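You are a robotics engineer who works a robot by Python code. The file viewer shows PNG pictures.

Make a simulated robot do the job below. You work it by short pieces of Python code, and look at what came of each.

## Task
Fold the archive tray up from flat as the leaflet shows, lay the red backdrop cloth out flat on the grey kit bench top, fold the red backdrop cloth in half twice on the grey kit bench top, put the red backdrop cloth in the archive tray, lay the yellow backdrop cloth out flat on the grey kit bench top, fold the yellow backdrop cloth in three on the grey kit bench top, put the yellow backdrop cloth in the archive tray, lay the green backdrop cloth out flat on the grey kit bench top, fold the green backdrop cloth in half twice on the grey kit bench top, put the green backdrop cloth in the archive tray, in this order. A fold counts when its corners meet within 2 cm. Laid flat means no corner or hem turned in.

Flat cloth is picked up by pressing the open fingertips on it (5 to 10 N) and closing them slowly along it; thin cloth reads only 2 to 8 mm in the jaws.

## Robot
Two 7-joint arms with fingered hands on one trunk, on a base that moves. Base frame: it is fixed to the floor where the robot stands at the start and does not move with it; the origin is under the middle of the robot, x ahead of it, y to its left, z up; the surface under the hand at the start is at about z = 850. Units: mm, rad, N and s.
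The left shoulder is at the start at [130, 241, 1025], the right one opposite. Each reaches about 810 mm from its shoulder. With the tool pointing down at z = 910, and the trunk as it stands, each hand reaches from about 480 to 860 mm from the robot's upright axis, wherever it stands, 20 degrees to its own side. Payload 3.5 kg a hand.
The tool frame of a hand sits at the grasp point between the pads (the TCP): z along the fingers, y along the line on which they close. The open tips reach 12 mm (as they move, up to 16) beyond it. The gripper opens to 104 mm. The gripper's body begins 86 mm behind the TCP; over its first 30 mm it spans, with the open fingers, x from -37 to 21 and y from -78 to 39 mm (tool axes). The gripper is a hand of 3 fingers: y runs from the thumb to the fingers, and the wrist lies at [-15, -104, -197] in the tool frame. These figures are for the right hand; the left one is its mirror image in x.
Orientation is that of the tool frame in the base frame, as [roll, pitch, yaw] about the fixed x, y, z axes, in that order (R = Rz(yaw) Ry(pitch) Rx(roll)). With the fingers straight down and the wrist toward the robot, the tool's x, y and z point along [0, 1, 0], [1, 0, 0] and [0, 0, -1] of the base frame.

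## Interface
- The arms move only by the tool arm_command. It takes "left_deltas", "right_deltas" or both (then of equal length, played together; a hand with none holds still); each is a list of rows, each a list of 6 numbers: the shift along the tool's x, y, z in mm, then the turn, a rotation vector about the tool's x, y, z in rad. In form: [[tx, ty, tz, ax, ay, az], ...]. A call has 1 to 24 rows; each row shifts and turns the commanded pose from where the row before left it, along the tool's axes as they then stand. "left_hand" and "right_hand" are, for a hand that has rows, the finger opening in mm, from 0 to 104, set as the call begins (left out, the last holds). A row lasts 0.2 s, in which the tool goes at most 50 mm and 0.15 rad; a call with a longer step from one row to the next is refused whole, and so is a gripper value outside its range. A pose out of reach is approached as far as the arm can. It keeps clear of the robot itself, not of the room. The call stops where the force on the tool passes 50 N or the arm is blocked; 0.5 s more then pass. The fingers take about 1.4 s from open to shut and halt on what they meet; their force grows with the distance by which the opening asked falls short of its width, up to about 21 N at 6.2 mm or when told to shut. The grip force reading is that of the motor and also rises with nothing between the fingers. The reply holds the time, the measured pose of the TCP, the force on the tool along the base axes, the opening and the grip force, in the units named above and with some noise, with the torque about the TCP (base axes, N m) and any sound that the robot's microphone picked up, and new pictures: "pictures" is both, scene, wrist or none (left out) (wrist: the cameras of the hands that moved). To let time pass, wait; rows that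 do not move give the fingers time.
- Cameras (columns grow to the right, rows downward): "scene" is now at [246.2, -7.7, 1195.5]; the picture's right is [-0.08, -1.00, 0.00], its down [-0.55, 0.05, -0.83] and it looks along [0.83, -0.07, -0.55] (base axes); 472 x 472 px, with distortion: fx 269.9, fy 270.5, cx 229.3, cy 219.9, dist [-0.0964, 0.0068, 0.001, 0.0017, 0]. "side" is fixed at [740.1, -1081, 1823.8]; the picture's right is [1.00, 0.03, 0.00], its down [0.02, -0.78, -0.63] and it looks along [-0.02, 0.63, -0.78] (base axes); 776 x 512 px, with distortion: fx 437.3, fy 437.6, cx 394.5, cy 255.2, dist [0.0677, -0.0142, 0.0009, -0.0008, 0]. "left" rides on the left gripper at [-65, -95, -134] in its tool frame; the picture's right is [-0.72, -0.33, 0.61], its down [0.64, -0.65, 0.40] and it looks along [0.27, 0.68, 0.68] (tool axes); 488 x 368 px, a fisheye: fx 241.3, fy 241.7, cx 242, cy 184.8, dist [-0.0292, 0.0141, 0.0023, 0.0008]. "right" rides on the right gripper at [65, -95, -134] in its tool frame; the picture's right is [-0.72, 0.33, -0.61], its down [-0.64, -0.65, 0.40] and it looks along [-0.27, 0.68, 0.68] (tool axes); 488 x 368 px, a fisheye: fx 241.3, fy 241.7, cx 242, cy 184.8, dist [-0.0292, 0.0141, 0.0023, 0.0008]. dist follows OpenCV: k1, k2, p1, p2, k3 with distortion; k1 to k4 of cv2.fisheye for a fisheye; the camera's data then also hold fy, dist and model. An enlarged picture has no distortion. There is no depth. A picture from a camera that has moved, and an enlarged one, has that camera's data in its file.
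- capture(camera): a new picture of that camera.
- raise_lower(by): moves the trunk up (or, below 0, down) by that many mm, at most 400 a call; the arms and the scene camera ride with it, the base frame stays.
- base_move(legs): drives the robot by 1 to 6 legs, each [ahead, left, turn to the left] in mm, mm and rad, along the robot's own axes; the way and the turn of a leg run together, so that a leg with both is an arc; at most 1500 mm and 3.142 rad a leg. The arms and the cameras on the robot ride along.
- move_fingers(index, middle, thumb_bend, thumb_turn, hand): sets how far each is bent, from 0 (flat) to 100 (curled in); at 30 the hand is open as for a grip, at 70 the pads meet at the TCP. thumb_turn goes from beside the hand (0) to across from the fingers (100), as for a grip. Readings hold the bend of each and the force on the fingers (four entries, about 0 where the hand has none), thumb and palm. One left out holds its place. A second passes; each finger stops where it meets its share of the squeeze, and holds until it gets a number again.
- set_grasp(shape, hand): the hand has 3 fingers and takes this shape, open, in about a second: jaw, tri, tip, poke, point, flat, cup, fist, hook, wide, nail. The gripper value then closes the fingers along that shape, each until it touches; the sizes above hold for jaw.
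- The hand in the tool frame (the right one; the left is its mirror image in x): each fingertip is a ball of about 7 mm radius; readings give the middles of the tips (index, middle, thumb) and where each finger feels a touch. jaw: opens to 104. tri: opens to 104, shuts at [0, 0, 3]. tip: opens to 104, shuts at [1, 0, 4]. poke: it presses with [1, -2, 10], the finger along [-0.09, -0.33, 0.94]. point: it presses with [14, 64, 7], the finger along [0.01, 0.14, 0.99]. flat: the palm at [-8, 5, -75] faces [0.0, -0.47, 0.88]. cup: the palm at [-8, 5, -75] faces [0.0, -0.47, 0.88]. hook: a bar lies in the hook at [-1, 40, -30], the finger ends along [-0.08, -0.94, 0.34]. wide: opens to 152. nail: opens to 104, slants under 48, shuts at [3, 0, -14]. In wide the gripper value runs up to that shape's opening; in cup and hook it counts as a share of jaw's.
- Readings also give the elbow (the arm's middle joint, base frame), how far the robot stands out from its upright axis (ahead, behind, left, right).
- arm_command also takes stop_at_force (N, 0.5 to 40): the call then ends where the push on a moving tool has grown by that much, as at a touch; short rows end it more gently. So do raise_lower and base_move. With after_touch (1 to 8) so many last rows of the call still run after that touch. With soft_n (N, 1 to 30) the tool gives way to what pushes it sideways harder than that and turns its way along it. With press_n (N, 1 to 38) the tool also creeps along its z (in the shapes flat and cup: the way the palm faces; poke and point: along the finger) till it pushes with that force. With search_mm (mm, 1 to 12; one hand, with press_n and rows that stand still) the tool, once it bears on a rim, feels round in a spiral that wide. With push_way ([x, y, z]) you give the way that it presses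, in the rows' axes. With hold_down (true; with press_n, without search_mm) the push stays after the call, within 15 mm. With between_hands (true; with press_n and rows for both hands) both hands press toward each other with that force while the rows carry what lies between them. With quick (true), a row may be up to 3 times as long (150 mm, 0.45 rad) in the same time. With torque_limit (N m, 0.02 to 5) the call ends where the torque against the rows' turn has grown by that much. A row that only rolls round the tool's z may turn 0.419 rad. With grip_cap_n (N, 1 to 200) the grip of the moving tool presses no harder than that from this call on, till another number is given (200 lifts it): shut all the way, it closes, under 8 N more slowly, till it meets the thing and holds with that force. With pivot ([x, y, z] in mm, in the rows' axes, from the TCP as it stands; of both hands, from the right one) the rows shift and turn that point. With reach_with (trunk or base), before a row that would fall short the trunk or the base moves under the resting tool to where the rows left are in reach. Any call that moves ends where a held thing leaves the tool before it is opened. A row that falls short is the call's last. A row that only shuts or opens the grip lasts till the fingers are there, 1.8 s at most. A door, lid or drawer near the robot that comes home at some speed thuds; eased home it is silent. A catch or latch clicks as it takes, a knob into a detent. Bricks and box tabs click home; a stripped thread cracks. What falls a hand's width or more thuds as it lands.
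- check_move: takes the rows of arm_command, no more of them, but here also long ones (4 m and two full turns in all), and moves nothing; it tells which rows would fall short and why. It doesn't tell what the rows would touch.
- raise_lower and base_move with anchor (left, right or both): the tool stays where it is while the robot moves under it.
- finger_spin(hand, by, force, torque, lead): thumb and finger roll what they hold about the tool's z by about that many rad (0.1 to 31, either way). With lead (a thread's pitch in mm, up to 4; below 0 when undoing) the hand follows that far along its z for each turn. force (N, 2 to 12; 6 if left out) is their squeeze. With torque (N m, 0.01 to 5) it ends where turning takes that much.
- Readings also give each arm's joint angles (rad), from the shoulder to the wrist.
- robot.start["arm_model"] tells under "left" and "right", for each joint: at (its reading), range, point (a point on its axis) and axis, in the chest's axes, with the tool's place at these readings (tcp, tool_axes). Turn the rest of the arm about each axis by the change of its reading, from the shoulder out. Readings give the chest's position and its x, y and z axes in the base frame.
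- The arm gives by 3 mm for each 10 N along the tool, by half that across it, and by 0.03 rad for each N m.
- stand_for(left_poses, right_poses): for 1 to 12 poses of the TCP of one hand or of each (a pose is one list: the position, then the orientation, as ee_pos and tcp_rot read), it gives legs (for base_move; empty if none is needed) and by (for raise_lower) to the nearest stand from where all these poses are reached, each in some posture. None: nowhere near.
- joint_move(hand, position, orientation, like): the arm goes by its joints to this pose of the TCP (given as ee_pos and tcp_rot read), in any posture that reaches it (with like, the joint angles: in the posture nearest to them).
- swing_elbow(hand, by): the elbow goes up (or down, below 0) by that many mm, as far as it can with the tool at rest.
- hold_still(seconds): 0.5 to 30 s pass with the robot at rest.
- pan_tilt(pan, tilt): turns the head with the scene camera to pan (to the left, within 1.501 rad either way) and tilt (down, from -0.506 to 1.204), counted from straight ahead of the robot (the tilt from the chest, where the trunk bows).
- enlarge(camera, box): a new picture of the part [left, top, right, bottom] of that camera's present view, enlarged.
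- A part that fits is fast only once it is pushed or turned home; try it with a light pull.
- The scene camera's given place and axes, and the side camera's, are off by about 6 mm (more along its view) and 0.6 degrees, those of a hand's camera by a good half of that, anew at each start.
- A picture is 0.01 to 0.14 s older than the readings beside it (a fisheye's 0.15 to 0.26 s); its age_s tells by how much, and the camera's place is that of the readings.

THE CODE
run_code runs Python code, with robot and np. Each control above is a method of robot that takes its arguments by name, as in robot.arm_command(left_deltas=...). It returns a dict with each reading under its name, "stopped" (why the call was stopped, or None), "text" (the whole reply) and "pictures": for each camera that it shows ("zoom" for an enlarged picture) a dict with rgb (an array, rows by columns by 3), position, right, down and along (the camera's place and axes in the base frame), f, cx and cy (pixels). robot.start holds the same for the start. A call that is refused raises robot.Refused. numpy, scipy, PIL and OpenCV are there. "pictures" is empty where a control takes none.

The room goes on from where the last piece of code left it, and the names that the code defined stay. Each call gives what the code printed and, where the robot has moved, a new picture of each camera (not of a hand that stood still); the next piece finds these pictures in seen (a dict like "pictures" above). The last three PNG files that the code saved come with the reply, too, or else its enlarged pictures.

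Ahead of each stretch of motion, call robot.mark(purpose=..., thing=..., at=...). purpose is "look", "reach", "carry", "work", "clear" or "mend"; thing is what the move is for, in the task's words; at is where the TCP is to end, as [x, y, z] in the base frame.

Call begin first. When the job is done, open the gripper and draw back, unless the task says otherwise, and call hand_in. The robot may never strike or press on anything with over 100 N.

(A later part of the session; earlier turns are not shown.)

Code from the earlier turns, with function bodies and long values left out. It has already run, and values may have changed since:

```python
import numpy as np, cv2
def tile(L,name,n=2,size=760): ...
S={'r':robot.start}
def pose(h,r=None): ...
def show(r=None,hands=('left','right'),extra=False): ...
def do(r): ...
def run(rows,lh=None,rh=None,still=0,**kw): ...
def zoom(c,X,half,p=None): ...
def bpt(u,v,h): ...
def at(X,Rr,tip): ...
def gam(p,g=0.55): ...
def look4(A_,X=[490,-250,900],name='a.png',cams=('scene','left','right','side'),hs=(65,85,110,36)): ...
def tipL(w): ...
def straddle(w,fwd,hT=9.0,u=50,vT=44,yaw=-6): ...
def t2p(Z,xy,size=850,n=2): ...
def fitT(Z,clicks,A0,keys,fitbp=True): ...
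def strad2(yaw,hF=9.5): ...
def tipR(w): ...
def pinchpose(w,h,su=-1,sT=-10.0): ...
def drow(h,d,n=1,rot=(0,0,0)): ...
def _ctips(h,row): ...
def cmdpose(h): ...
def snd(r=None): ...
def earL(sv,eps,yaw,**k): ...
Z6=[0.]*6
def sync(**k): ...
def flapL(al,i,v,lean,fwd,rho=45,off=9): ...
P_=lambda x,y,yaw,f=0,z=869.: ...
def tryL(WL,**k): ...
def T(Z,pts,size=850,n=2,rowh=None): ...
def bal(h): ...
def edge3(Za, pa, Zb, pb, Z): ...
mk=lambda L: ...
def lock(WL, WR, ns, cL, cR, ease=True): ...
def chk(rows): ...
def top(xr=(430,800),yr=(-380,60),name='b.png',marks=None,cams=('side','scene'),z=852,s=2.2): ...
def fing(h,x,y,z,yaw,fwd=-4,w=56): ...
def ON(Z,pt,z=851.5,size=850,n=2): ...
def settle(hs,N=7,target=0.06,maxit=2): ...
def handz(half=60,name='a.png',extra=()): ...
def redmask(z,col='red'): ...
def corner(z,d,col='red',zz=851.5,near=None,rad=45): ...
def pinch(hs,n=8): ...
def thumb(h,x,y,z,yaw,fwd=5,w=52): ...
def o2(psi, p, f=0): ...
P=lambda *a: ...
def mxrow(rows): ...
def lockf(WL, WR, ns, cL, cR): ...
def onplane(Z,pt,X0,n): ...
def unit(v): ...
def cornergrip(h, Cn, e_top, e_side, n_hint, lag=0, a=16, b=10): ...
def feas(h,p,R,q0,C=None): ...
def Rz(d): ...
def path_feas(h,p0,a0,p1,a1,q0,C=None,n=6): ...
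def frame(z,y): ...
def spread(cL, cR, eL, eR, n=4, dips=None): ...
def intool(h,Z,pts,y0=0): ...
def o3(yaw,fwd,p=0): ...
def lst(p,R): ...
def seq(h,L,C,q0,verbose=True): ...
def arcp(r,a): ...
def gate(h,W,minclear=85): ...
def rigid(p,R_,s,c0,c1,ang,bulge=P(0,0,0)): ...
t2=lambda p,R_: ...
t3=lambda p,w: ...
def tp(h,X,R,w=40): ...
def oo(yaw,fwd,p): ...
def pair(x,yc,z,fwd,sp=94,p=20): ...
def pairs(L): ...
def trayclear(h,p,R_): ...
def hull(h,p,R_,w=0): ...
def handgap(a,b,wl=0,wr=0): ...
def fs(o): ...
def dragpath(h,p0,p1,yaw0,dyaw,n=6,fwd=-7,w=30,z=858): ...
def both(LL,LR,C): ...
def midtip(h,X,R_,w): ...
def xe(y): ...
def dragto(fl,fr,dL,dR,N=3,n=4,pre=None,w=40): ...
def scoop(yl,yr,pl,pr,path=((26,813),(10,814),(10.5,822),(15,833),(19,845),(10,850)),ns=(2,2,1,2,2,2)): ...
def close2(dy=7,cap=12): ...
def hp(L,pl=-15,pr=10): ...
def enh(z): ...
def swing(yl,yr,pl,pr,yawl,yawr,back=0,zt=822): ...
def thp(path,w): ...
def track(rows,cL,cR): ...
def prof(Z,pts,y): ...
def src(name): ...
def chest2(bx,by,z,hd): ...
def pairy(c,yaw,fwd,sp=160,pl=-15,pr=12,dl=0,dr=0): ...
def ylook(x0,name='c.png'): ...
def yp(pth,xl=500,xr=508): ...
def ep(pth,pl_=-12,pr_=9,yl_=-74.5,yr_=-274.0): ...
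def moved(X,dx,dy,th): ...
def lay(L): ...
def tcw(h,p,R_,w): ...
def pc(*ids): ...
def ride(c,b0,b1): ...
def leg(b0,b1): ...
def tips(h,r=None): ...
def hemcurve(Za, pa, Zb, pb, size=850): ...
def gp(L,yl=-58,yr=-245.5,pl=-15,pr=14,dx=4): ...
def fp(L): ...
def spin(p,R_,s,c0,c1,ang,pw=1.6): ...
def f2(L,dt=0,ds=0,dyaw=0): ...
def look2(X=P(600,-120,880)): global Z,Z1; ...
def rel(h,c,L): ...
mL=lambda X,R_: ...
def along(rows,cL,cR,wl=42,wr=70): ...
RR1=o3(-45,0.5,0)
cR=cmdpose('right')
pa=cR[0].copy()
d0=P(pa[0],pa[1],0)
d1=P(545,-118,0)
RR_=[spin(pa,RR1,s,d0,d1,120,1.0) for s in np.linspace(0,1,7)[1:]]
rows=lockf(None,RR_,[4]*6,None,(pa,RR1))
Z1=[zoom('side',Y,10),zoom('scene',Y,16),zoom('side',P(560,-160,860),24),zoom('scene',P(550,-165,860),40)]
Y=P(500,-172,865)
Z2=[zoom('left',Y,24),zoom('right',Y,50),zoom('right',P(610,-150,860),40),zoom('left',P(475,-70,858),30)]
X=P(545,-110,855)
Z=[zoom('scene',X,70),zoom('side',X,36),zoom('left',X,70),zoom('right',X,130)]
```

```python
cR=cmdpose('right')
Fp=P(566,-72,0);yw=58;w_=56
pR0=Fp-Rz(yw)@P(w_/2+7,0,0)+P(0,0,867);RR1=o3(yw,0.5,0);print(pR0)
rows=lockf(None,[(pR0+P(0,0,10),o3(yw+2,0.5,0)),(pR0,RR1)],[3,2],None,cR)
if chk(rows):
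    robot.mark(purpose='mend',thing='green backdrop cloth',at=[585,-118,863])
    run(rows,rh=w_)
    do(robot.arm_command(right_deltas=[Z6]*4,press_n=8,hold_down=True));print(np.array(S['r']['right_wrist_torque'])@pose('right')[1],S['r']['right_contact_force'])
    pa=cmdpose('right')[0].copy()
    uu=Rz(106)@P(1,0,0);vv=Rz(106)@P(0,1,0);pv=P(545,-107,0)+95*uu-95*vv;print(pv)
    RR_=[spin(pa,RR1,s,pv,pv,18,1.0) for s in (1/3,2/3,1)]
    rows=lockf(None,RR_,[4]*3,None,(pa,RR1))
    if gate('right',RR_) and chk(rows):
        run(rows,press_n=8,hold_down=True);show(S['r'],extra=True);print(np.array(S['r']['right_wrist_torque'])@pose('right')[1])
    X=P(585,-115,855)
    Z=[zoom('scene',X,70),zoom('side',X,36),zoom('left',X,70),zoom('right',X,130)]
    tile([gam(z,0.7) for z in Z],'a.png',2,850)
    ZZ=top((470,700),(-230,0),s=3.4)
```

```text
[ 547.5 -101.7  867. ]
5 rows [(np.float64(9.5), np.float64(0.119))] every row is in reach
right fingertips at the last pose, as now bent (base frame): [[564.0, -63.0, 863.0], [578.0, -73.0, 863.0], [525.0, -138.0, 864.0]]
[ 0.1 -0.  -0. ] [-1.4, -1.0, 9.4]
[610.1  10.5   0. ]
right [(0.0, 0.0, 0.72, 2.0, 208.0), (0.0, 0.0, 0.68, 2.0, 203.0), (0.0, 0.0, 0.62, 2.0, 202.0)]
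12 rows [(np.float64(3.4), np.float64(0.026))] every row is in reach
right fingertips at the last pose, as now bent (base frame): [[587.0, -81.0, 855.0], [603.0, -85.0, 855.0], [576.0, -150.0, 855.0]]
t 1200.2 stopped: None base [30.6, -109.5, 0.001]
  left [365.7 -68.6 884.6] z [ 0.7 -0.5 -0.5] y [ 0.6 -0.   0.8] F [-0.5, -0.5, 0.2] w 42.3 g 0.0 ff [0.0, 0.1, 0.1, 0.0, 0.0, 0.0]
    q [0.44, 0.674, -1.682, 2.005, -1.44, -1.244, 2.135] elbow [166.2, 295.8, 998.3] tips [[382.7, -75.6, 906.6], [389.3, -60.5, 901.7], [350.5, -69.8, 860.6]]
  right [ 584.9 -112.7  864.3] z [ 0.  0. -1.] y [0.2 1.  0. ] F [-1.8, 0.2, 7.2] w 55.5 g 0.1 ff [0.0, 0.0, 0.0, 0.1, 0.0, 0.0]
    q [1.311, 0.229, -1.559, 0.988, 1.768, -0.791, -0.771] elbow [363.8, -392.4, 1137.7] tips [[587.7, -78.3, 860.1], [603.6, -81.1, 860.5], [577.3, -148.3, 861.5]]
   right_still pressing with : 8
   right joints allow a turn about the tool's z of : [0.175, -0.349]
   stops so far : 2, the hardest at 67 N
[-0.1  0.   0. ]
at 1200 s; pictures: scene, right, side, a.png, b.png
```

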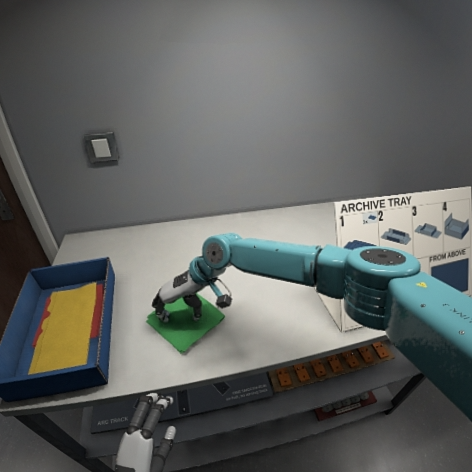

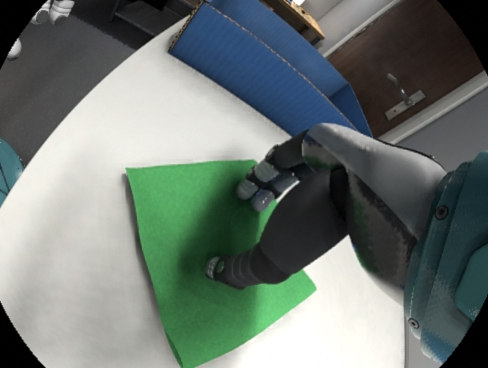

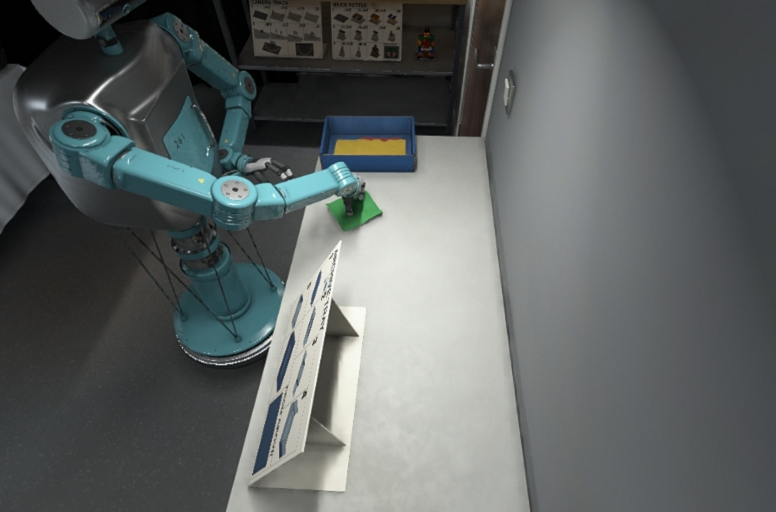

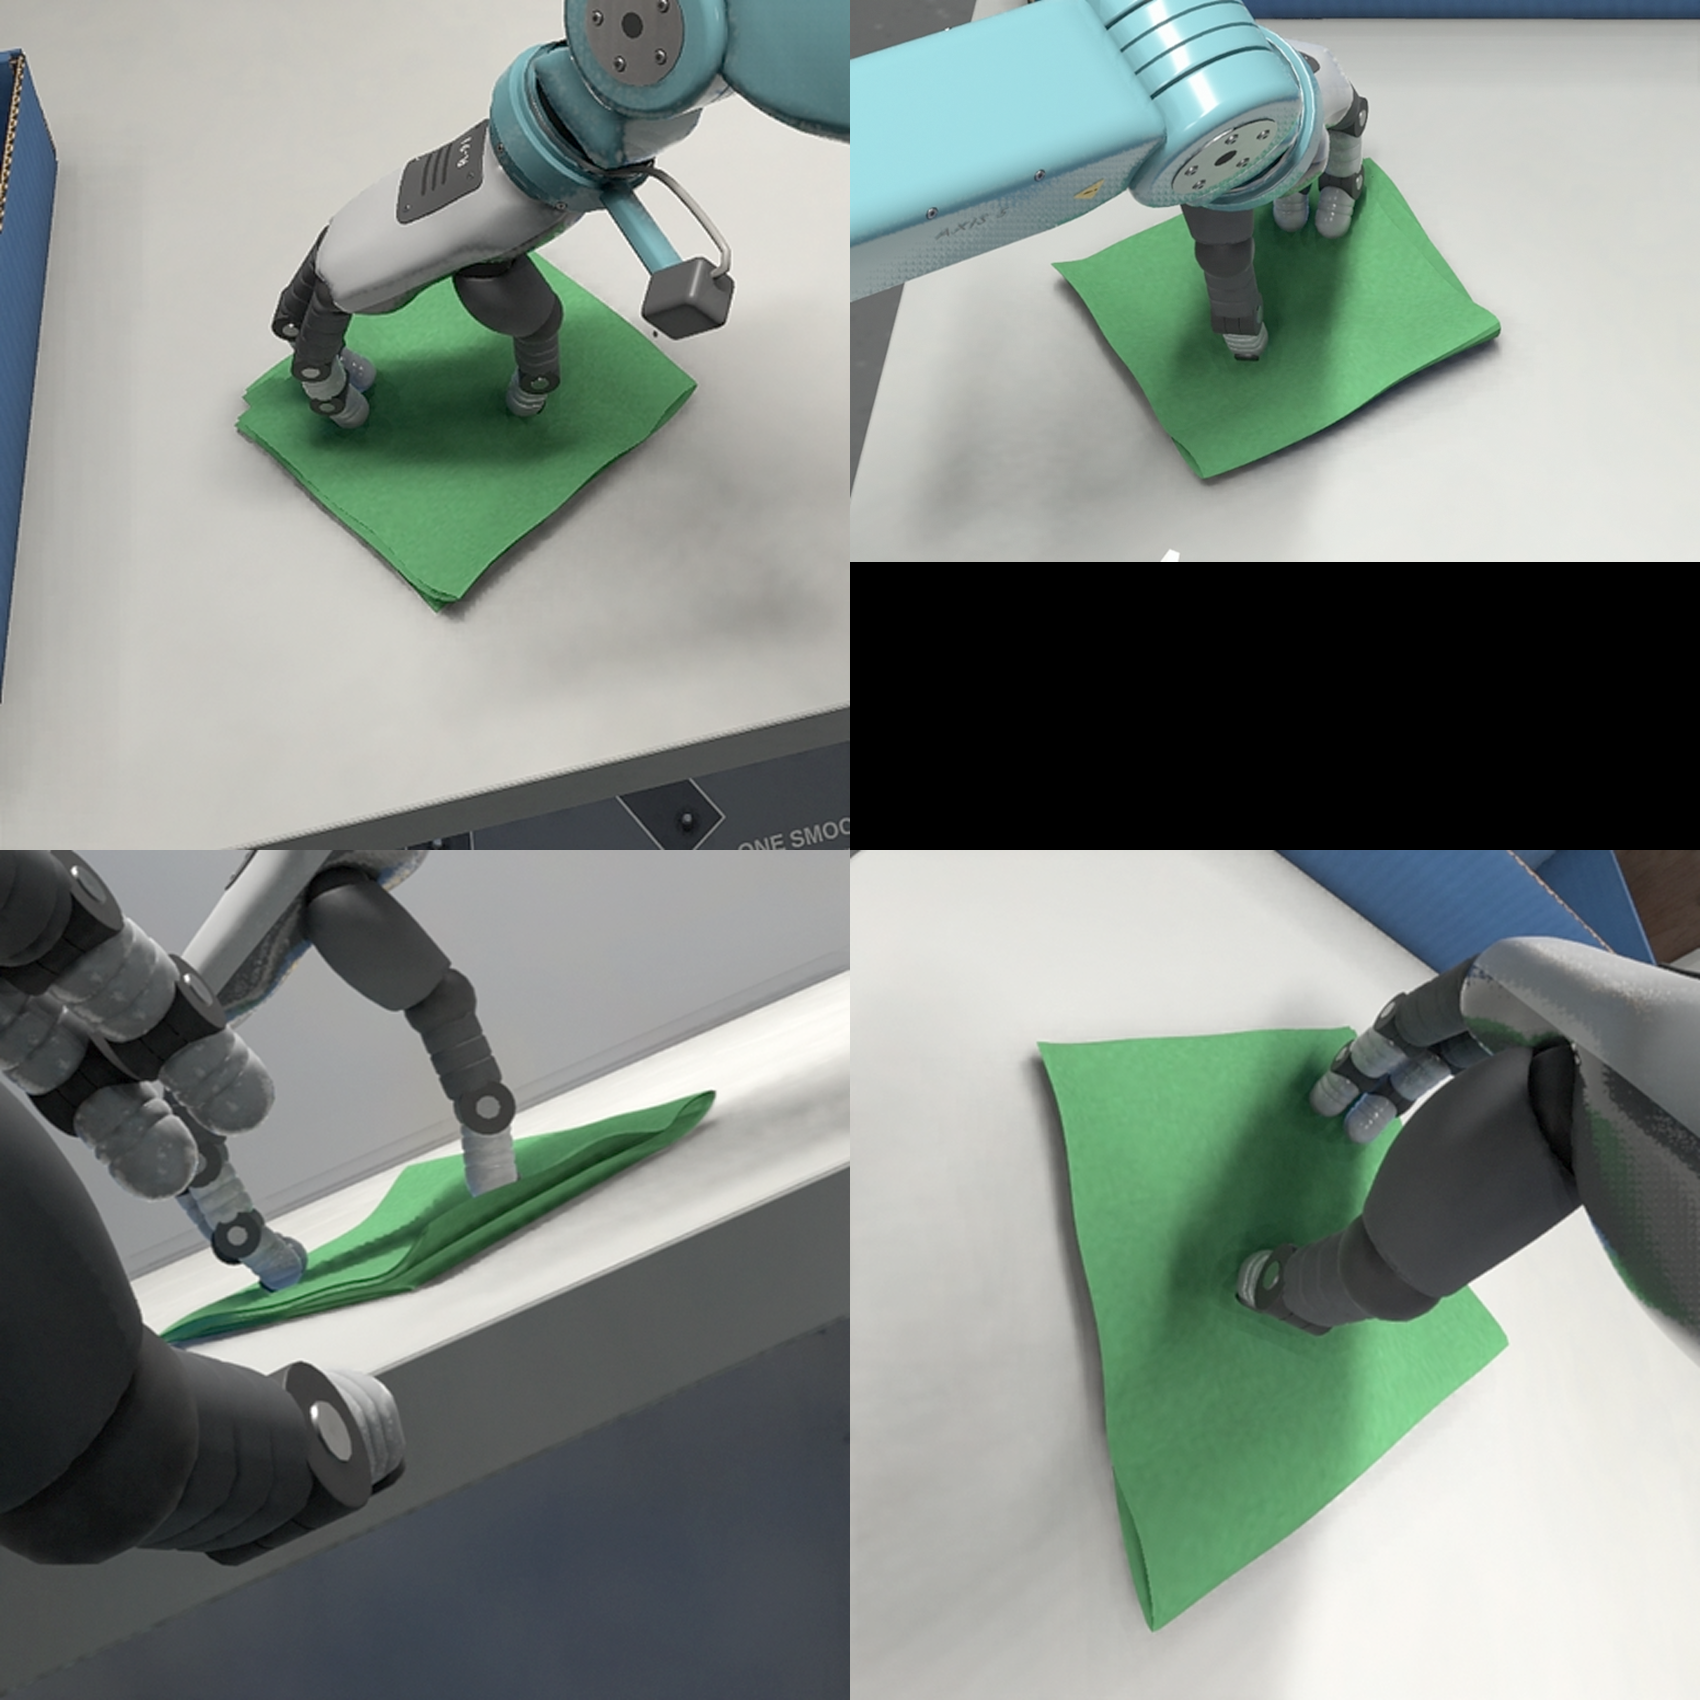

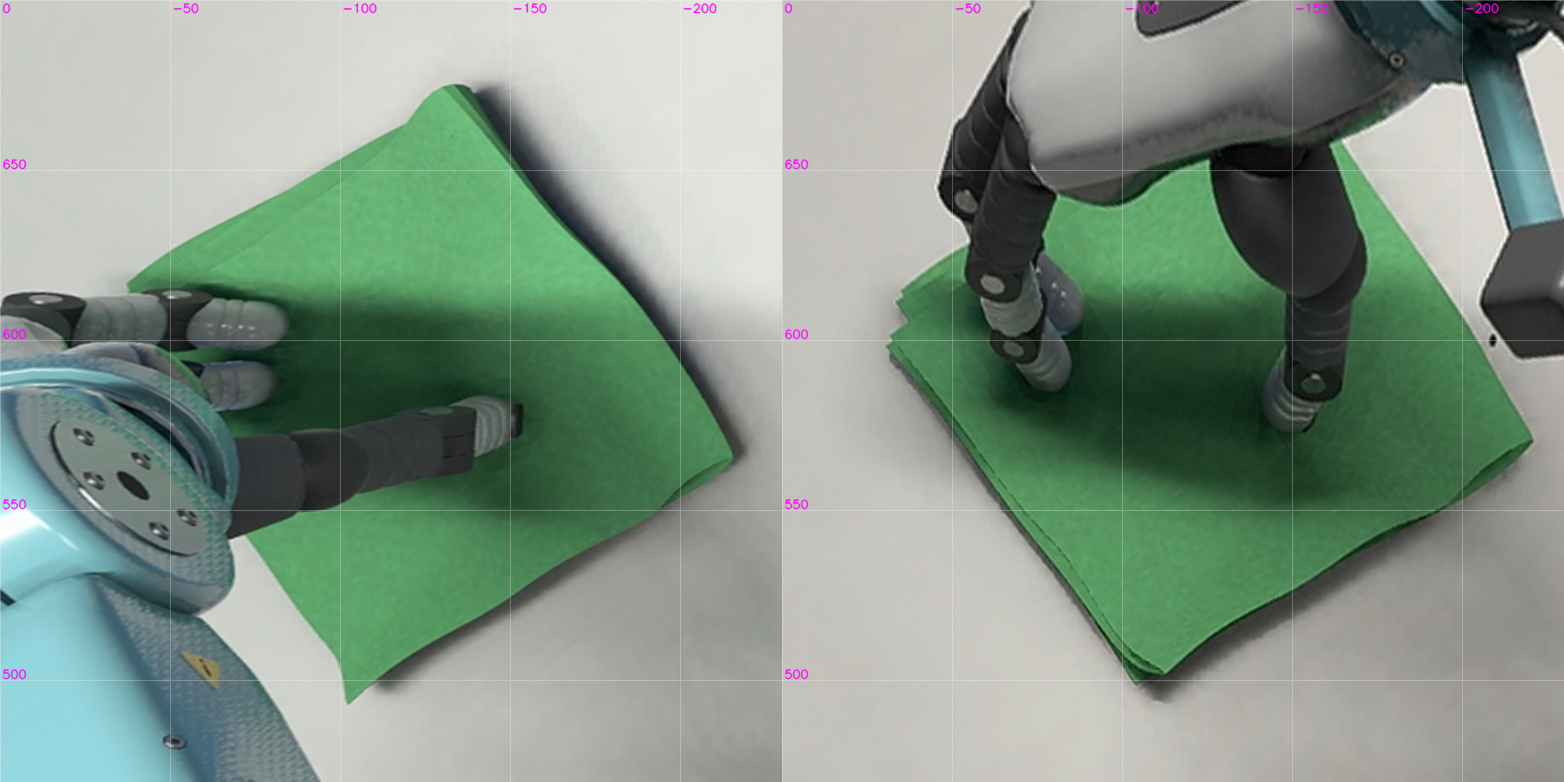

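```python
pa=cmdpose('right')[0].copy();Ra=o3(76,0.5,0);d0=P(pa[0],pa[1],0);d1=P(482,-138,0)
RR_=[spin(pa,Ra,s,d0,d1,57,1.0) for s in (0.25,0.5,0.75,1)]
rows=lockf(None,RR_,[4.5]*4,None,(pa,Ra))
print([handgap(cmdpose('left'),w,42,56)[0] for w in RR_])
if gate('right',RR_) and chk(rows):
    robot.mark(purpose='carry',thing='green backdrop cloth',at=[482,-138,864])
    run({'right':[Z6]*3+rows['right']},press_n=3,hold_down=True);show(S['r'],extra=True);print(np.array(S['r']['right_wrist_torque'])@pose('right')[1])
X=P(490,-135,855)
Z=[zoom('scene',X,80),zoom('side',X,36),zoom('left',P(440,-130,852),90),zoom('right',X,130)]
tile([gam(z,0.7) for z in Z],'a.png',2,850)
ZZ=top((390,620),(-250,-20),s=3.4)
```

```text
[143.3, 107.6, 76.1, 50.0]
right [(0.0, 0.0, 0.63, 2.0, 198.0), (0.0, 0.0, 0.63, 2.0, 199.0), (0.0, 0.0, 0.62, 2.0, 204.0), (0.0, 0.0, 0.6, 2.0, 211.0)]
18 rows [(np.float64(5.8), np.float64(0.055))] every row is in reach
right fingertips at the last pose, as now bent (base frame): [[454.0, -117.0, 856.0], [466.0, -105.0, 856.0], [507.0, -164.0, 856.0]]
t 1204.9 stopped: None base [30.6, -109.5, 0.001]
  left [366.2 -68.5 884.3] z [ 0.7 -0.5 -0.5] y [ 0.6 -0.   0.8] F [-0.2, 0.5, 0.1] w 42.3 g 0.1 ff [0.1, 0.0, 0.1, 0.1, 0.0, 0.0]
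    q [0.44, 0.674, -1.682, 2.005, -1.44, -1.244, 2.135] elbow [166.2, 295.8, 998.3] tips [[383.2, -75.5, 906.2], [389.8, -60.4, 901.4], [351.0, -69.7, 860.3]]
  right [ 481.8 -139.   865.3] z [-0.  0. -1.] y [-0.7  0.7  0. ] F [1.1, 0.0, 2.5] w 55.5 g 0.1 ff [0.1, 0.1, 0.0, 0.0, 0.1, 0.0]
    q [1.264, 0.213, -1.47, 1.025, 1.89, -1.372, -1.637] elbow [360.6, -389.0, 1123.0] tips [[454.4, -118.1, 861.1], [465.3, -106.2, 861.5], [506.3, -164.9, 861.1]]
   right_still pressing with : 3
   right joints allow a turn about the tool's z of : [4.363, -0.873]
   stops so far : 2, the hardest at 67 N
[ 0.  -0.1  0. ]
at 1205 s; pictures: scene, right, side, a.png, b.png
```

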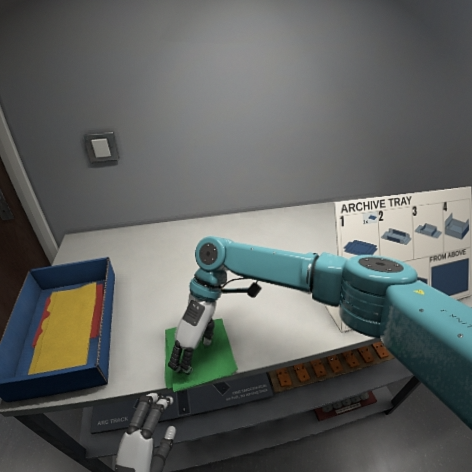

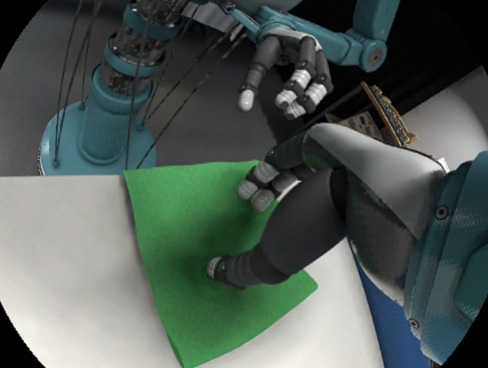

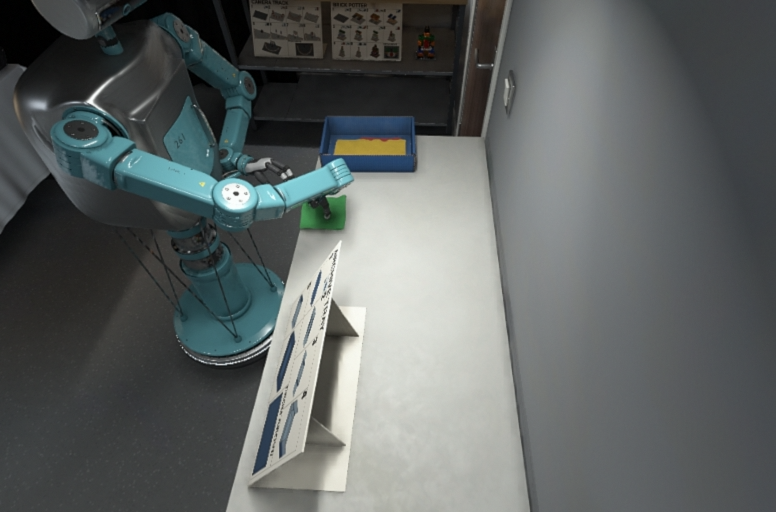

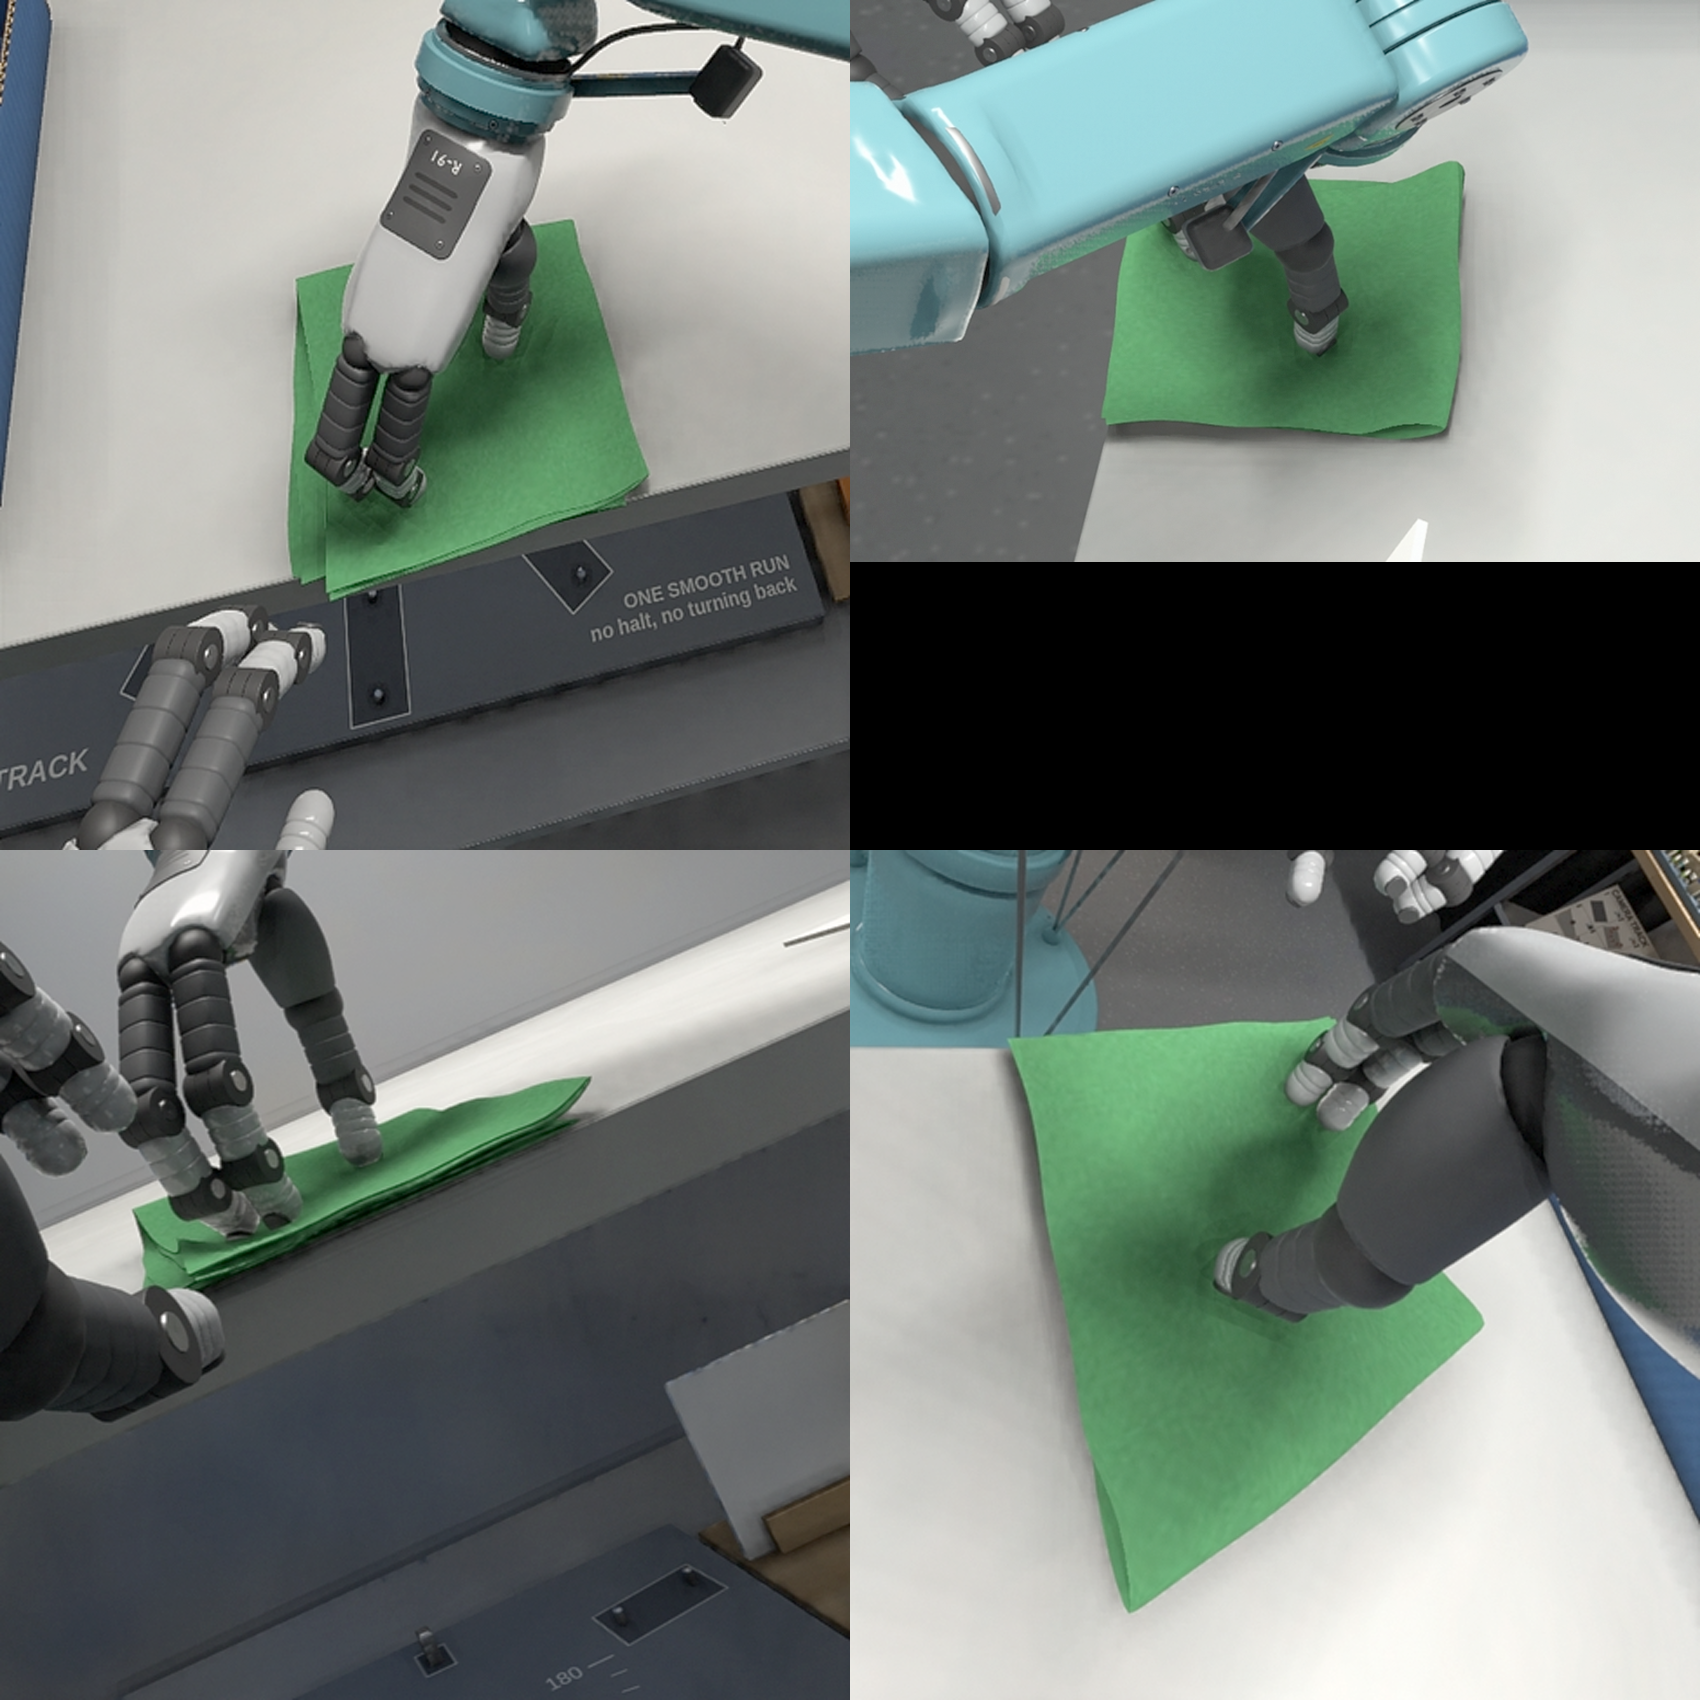

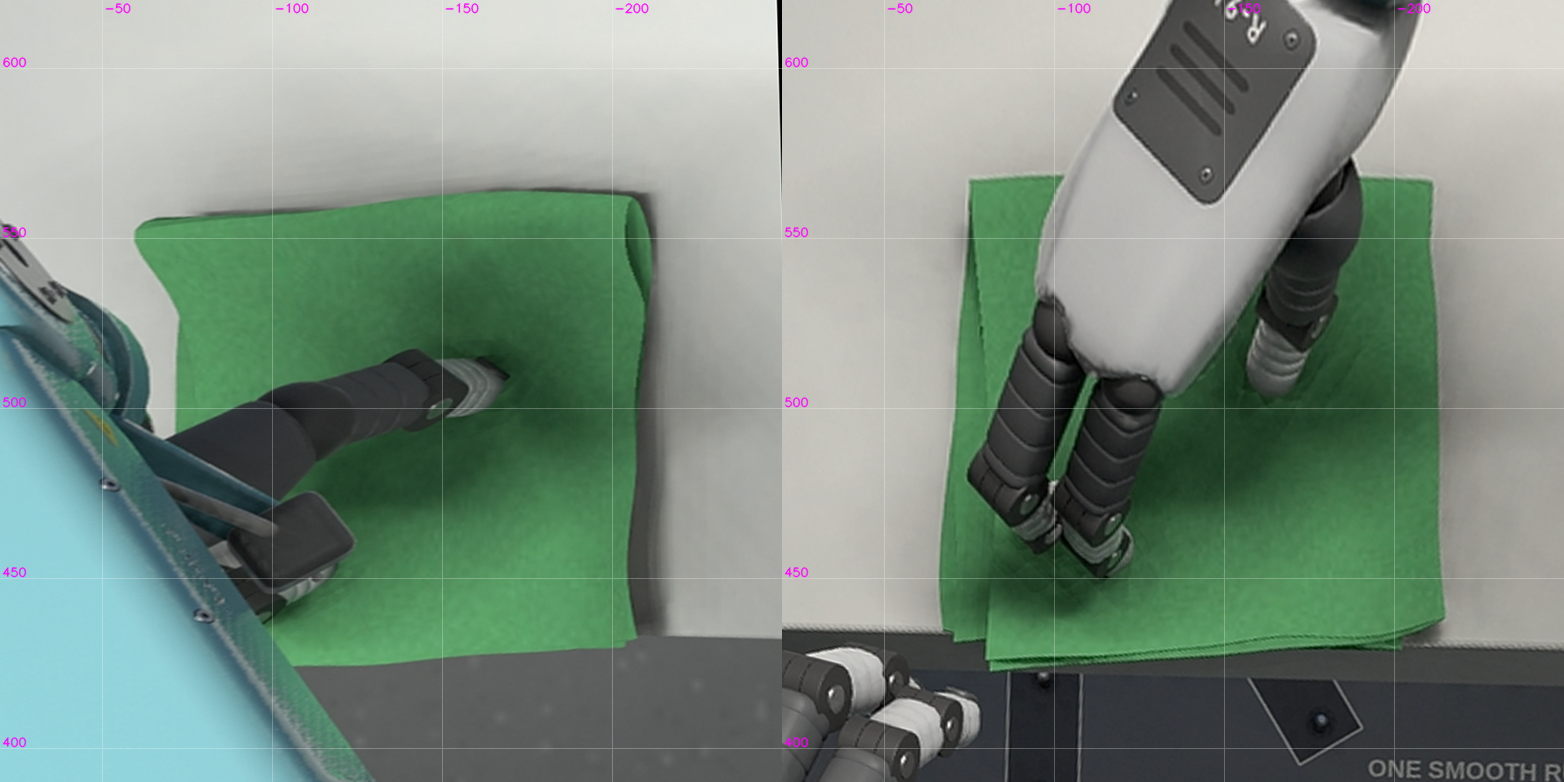

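```python
def corners_pic(Y,name='b.png'):
    global Z1
    Z1=[zoom('scene',Y,18),zoom('left',Y,30),zoom('side',Y,12),zoom('right',Y,40)]
    tile([gam(z,0.55) for z in Z1],name,2,850)
Rr=pose('right')[1]
rows=[[0,0,0,0.005,0,0],Z6]+drow('right',(3,28,0),20)
robot.mark(purpose='mend',thing='green backdrop cloth',at=[485,-110,863])
run({'right':rows},press_n=10,hold_down=True);show(S['r'],extra=True);print(np.array(S['r']['right_wrist_torque'])@pose('right')[1])
corners_pic(P(430,-48,853),'a.png')
ZZ=top((390,620),(-230,0),s=3.4)
```

```text
t 1210.0 stopped: None base [30.6, -109.5, 0.001]
  left [365.7 -68.8 884.5] z [ 0.7 -0.5 -0.5] y [ 0.6 -0.   0.8] F [-0.4, 0.0, -0.1] w 42.3 g 0.0 ff [0.0, 0.0, 0.1, 0.1, 0.1, 0.0]
    q [0.44, 0.674, -1.682, 2.005, -1.44, -1.244, 2.135] elbow [166.2, 295.8, 998.3] tips [[382.7, -75.9, 906.5], [389.3, -60.7, 901.6], [350.5, -69.9, 860.5]]
  right [ 485.2 -111.5  864.7] z [-0.  0. -1.] y [-0.7  0.7  0. ] F [-1.2, -2.6, 9.8] w 55.8 g 0.0 ff [0.0, 0.0, 0.0, 0.1, 0.0, 0.0]
    q [1.265, 0.113, -1.459, 0.913, 1.88, -1.381, -1.648] elbow [364.4, -358.3, 1123.1] tips [[457.3, -90.1, 860.6], [468.7, -78.7, 860.9], [509.7, -137.4, 860.4]]
   right_still pressing with : 10
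   right joints allow a turn about the tool's z of : [4.189, -0.524]
   stops so far : 2, the hardest at 67 N
[-0. -0. -0.]
at 1210 s; pictures: scene, right, side, a.png, b.png
```

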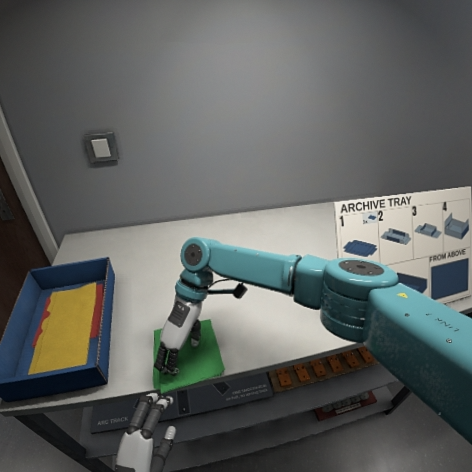

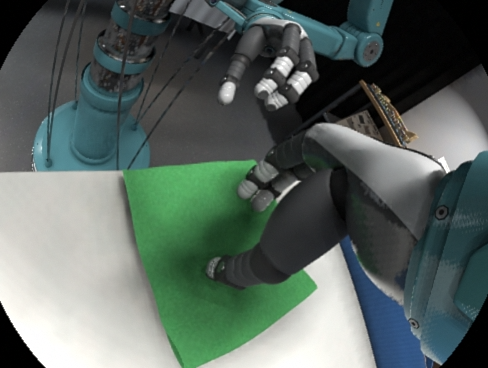

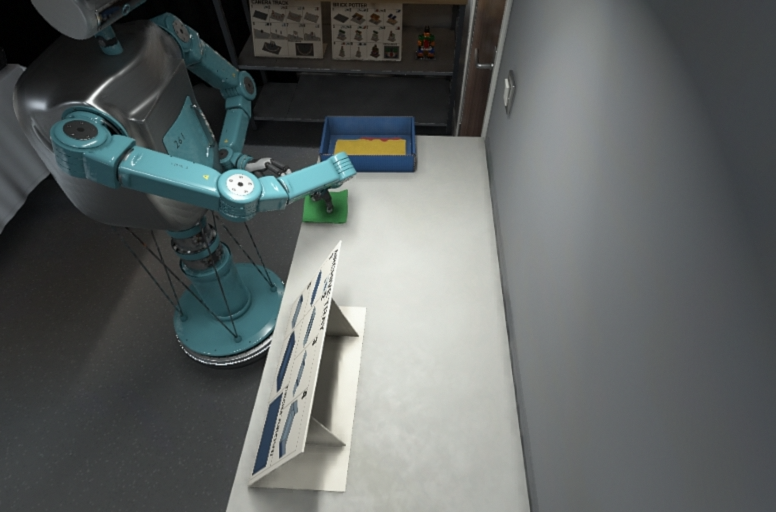

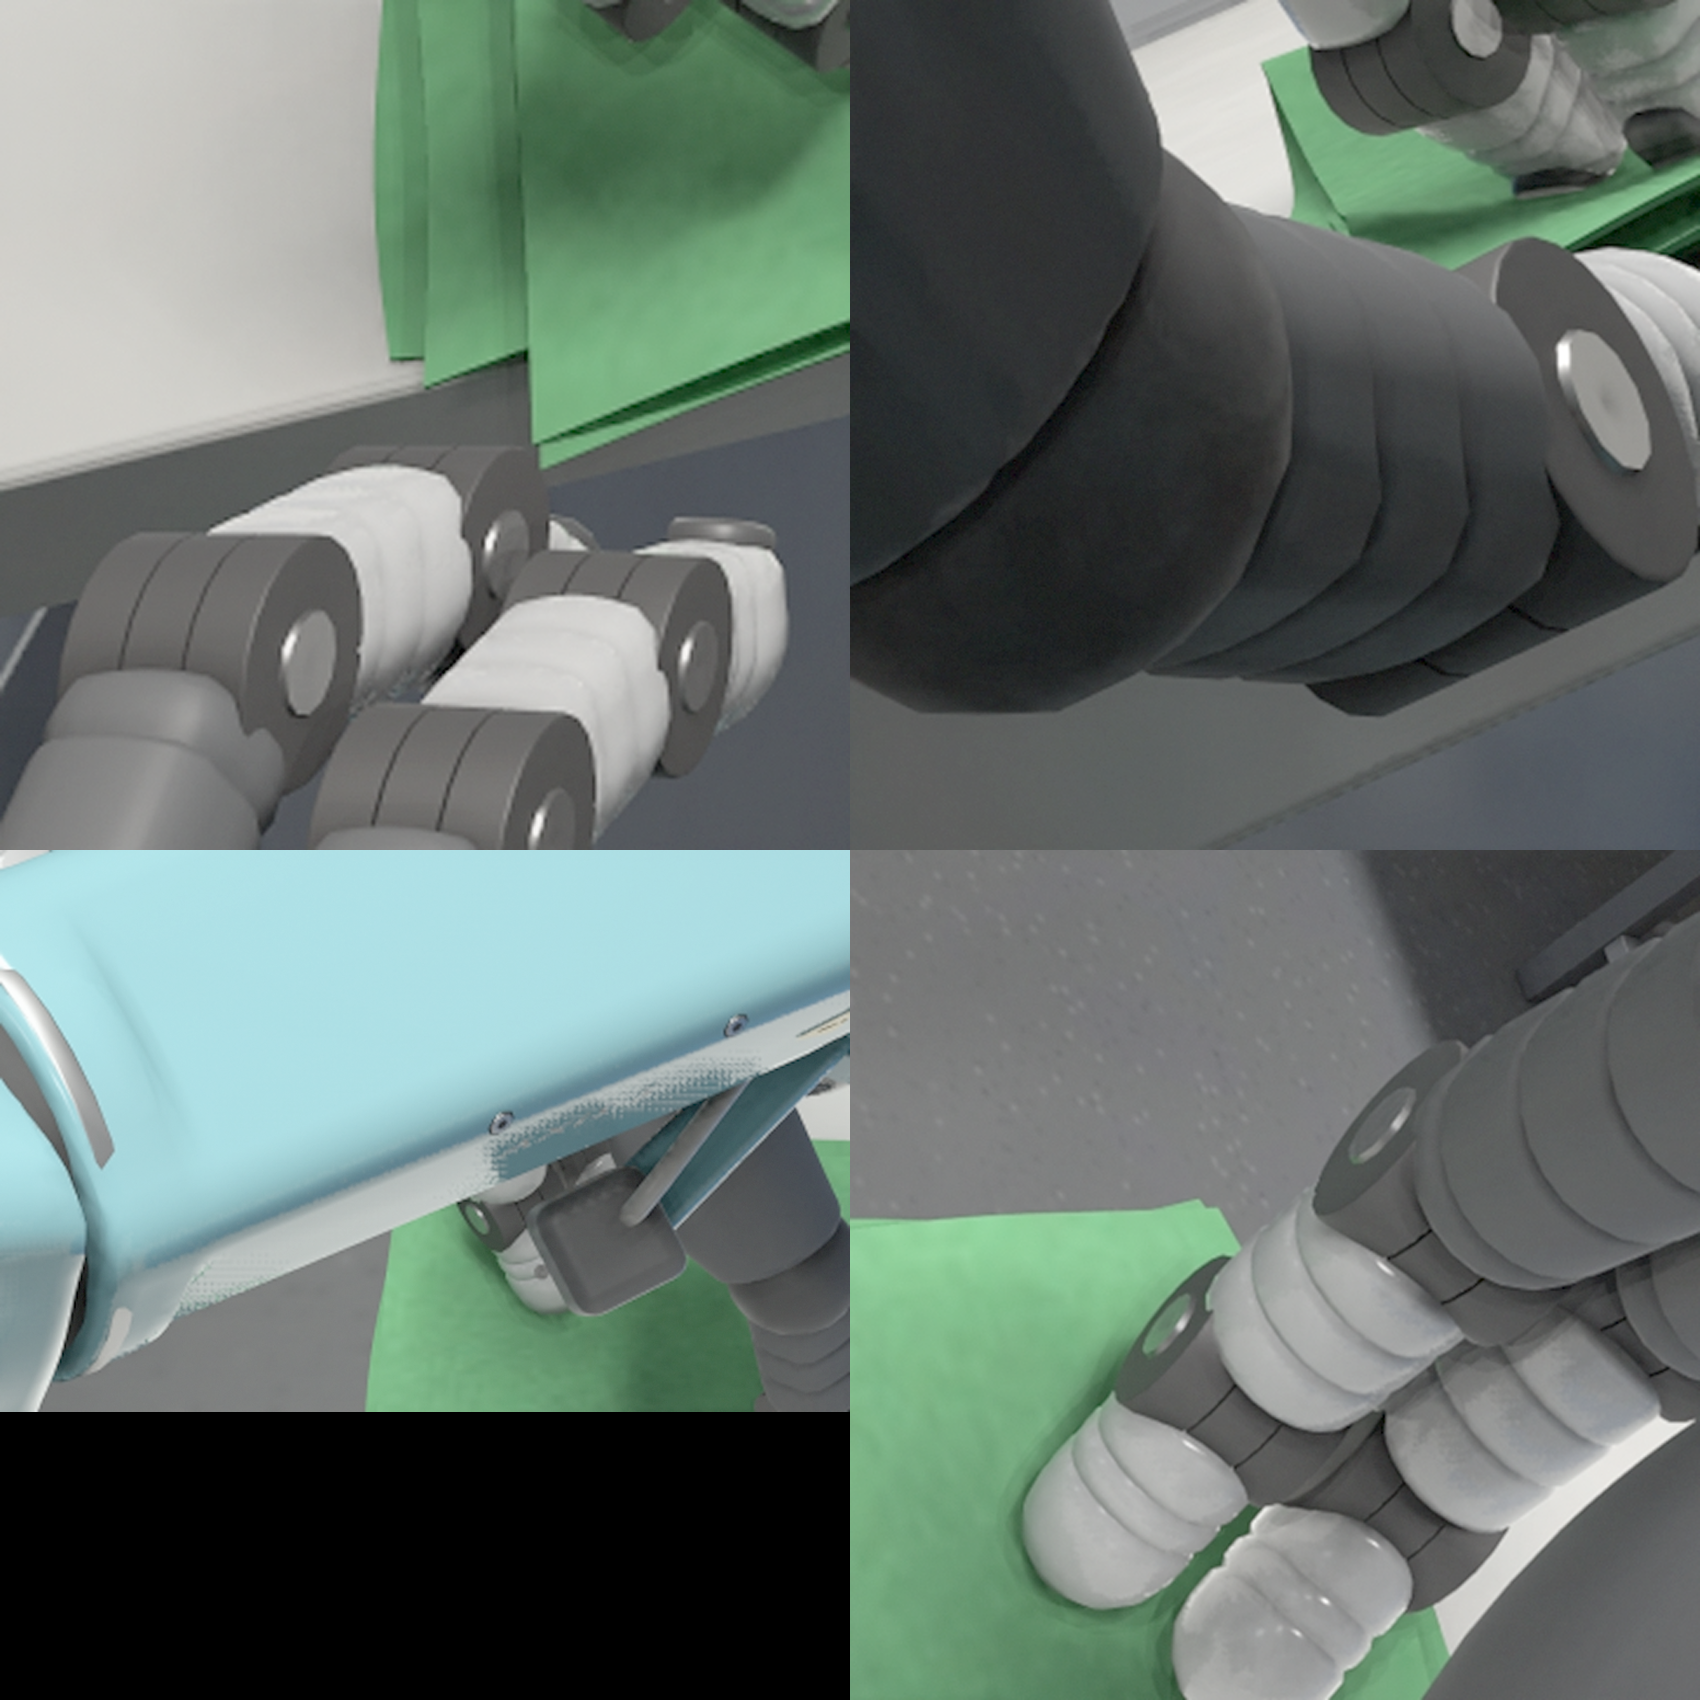

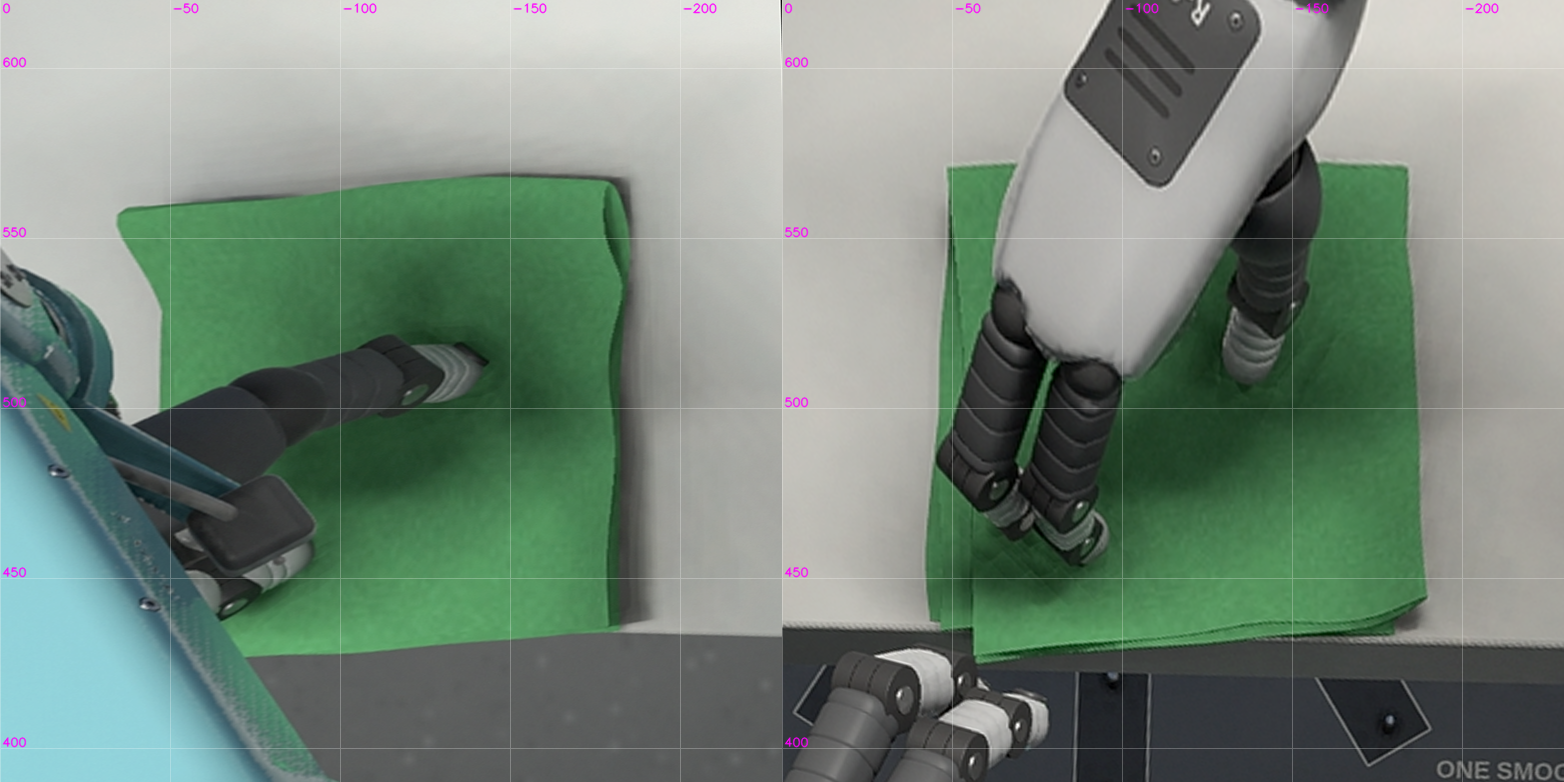

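```python
cR=cmdpose('right');w_=66
fR=lambda X,R_,w=66:at(X,R_,P(-2.7,w/2+7,3.9))
WR=[(cR[0]+P(0,0,30),cR[1]),(P(497,-104,897),o3(85,-4,0)),fR(P(532,-66,884),o3(28,-9,0))]
rows=lockf(None,WR,[3,7,7],None,cR);r_={'left':[Z6]*len(rows['right']),'right':rows['right']}
g_=along(r_,cmdpose('left'),cR,42,66);print(min(g_),WR[-1][0])
if gate('right',WR) and chk(rows) and min(g_)>20:
    robot.mark(purpose='mend',thing='green backdrop cloth',at=[528,-85,866])
    run({'right':rows['right'][:2]});run({'right':rows['right'][2:]},rh=w_,still=1);show(S['r'],extra=True)
    Y=P(555,-50,860)
    Z=[zoom('scene',P(500,-110,855),75),zoom('side',P(500,-110,855),34),zoom('left',Y,40),zoom('right',Y,70)]
    tile([gam(z,0.6) for z in Z],'a.png',2,850)
    ZZ=top((390,620),(-230,0),s=3.4)
```

```text
43.9 [496.4 -81.9 894.1]
right [(0.0, 0.0, 0.54, 2.0, 231.0), (0.0, 0.0, 0.75, 2.0, 217.0), (0.0, 0.0, 0.62, 2.0, 232.0)]
19 rows [(np.float64(11.6), np.float64(0.143))] every row is in reach
right fingertips at the last pose, as now bent (base frame): [[524.0, -61.0, 884.0], [532.0, -76.0, 884.0], [465.0, -99.0, 896.0]]
t 1214.6 stopped: None base [30.6, -109.5, 0.001]
  left [366.2 -68.4 884.4] z [ 0.7 -0.5 -0.5] y [ 0.6 -0.   0.8] F [-0.1, 0.6, 0.1] w 42.3 g 0.1 ff [0.0, 0.0, 0.0, 0.1, 0.1, 0.0]
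    q [0.44, 0.672, -1.682, 2.004, -1.44, -1.244, 2.136] elbow [167.2, 296.3, 999.9] tips [[383.3, -75.5, 906.3], [389.8, -60.3, 901.4], [350.9, -69.5, 860.5]]
  right [497.3 -81.8 894.5] z [-0.1 -0.1 -1. ] y [ 0.9  0.5 -0.1] F [0.3, 0.1, 0.4] w 66.1 g 0.1 ff [0.0, 0.0, 0.0, 0.1, 0.0, 0.1]
    q [1.314, 0.25, -1.581, 1.628, 0.81, -1.208, 0.997] elbow [366.5, -399.6, 1134.6] tips [[528.8, -58.2, 884.7], [536.4, -73.4, 884.7], [461.5, -100.4, 897.5]]
   right joints allow a turn about the tool's z of : [1.745, -1.745]
   stops so far : 2, the hardest at 67 N
at 1215 s; pictures: scene, right, side, a.png, b.png
```

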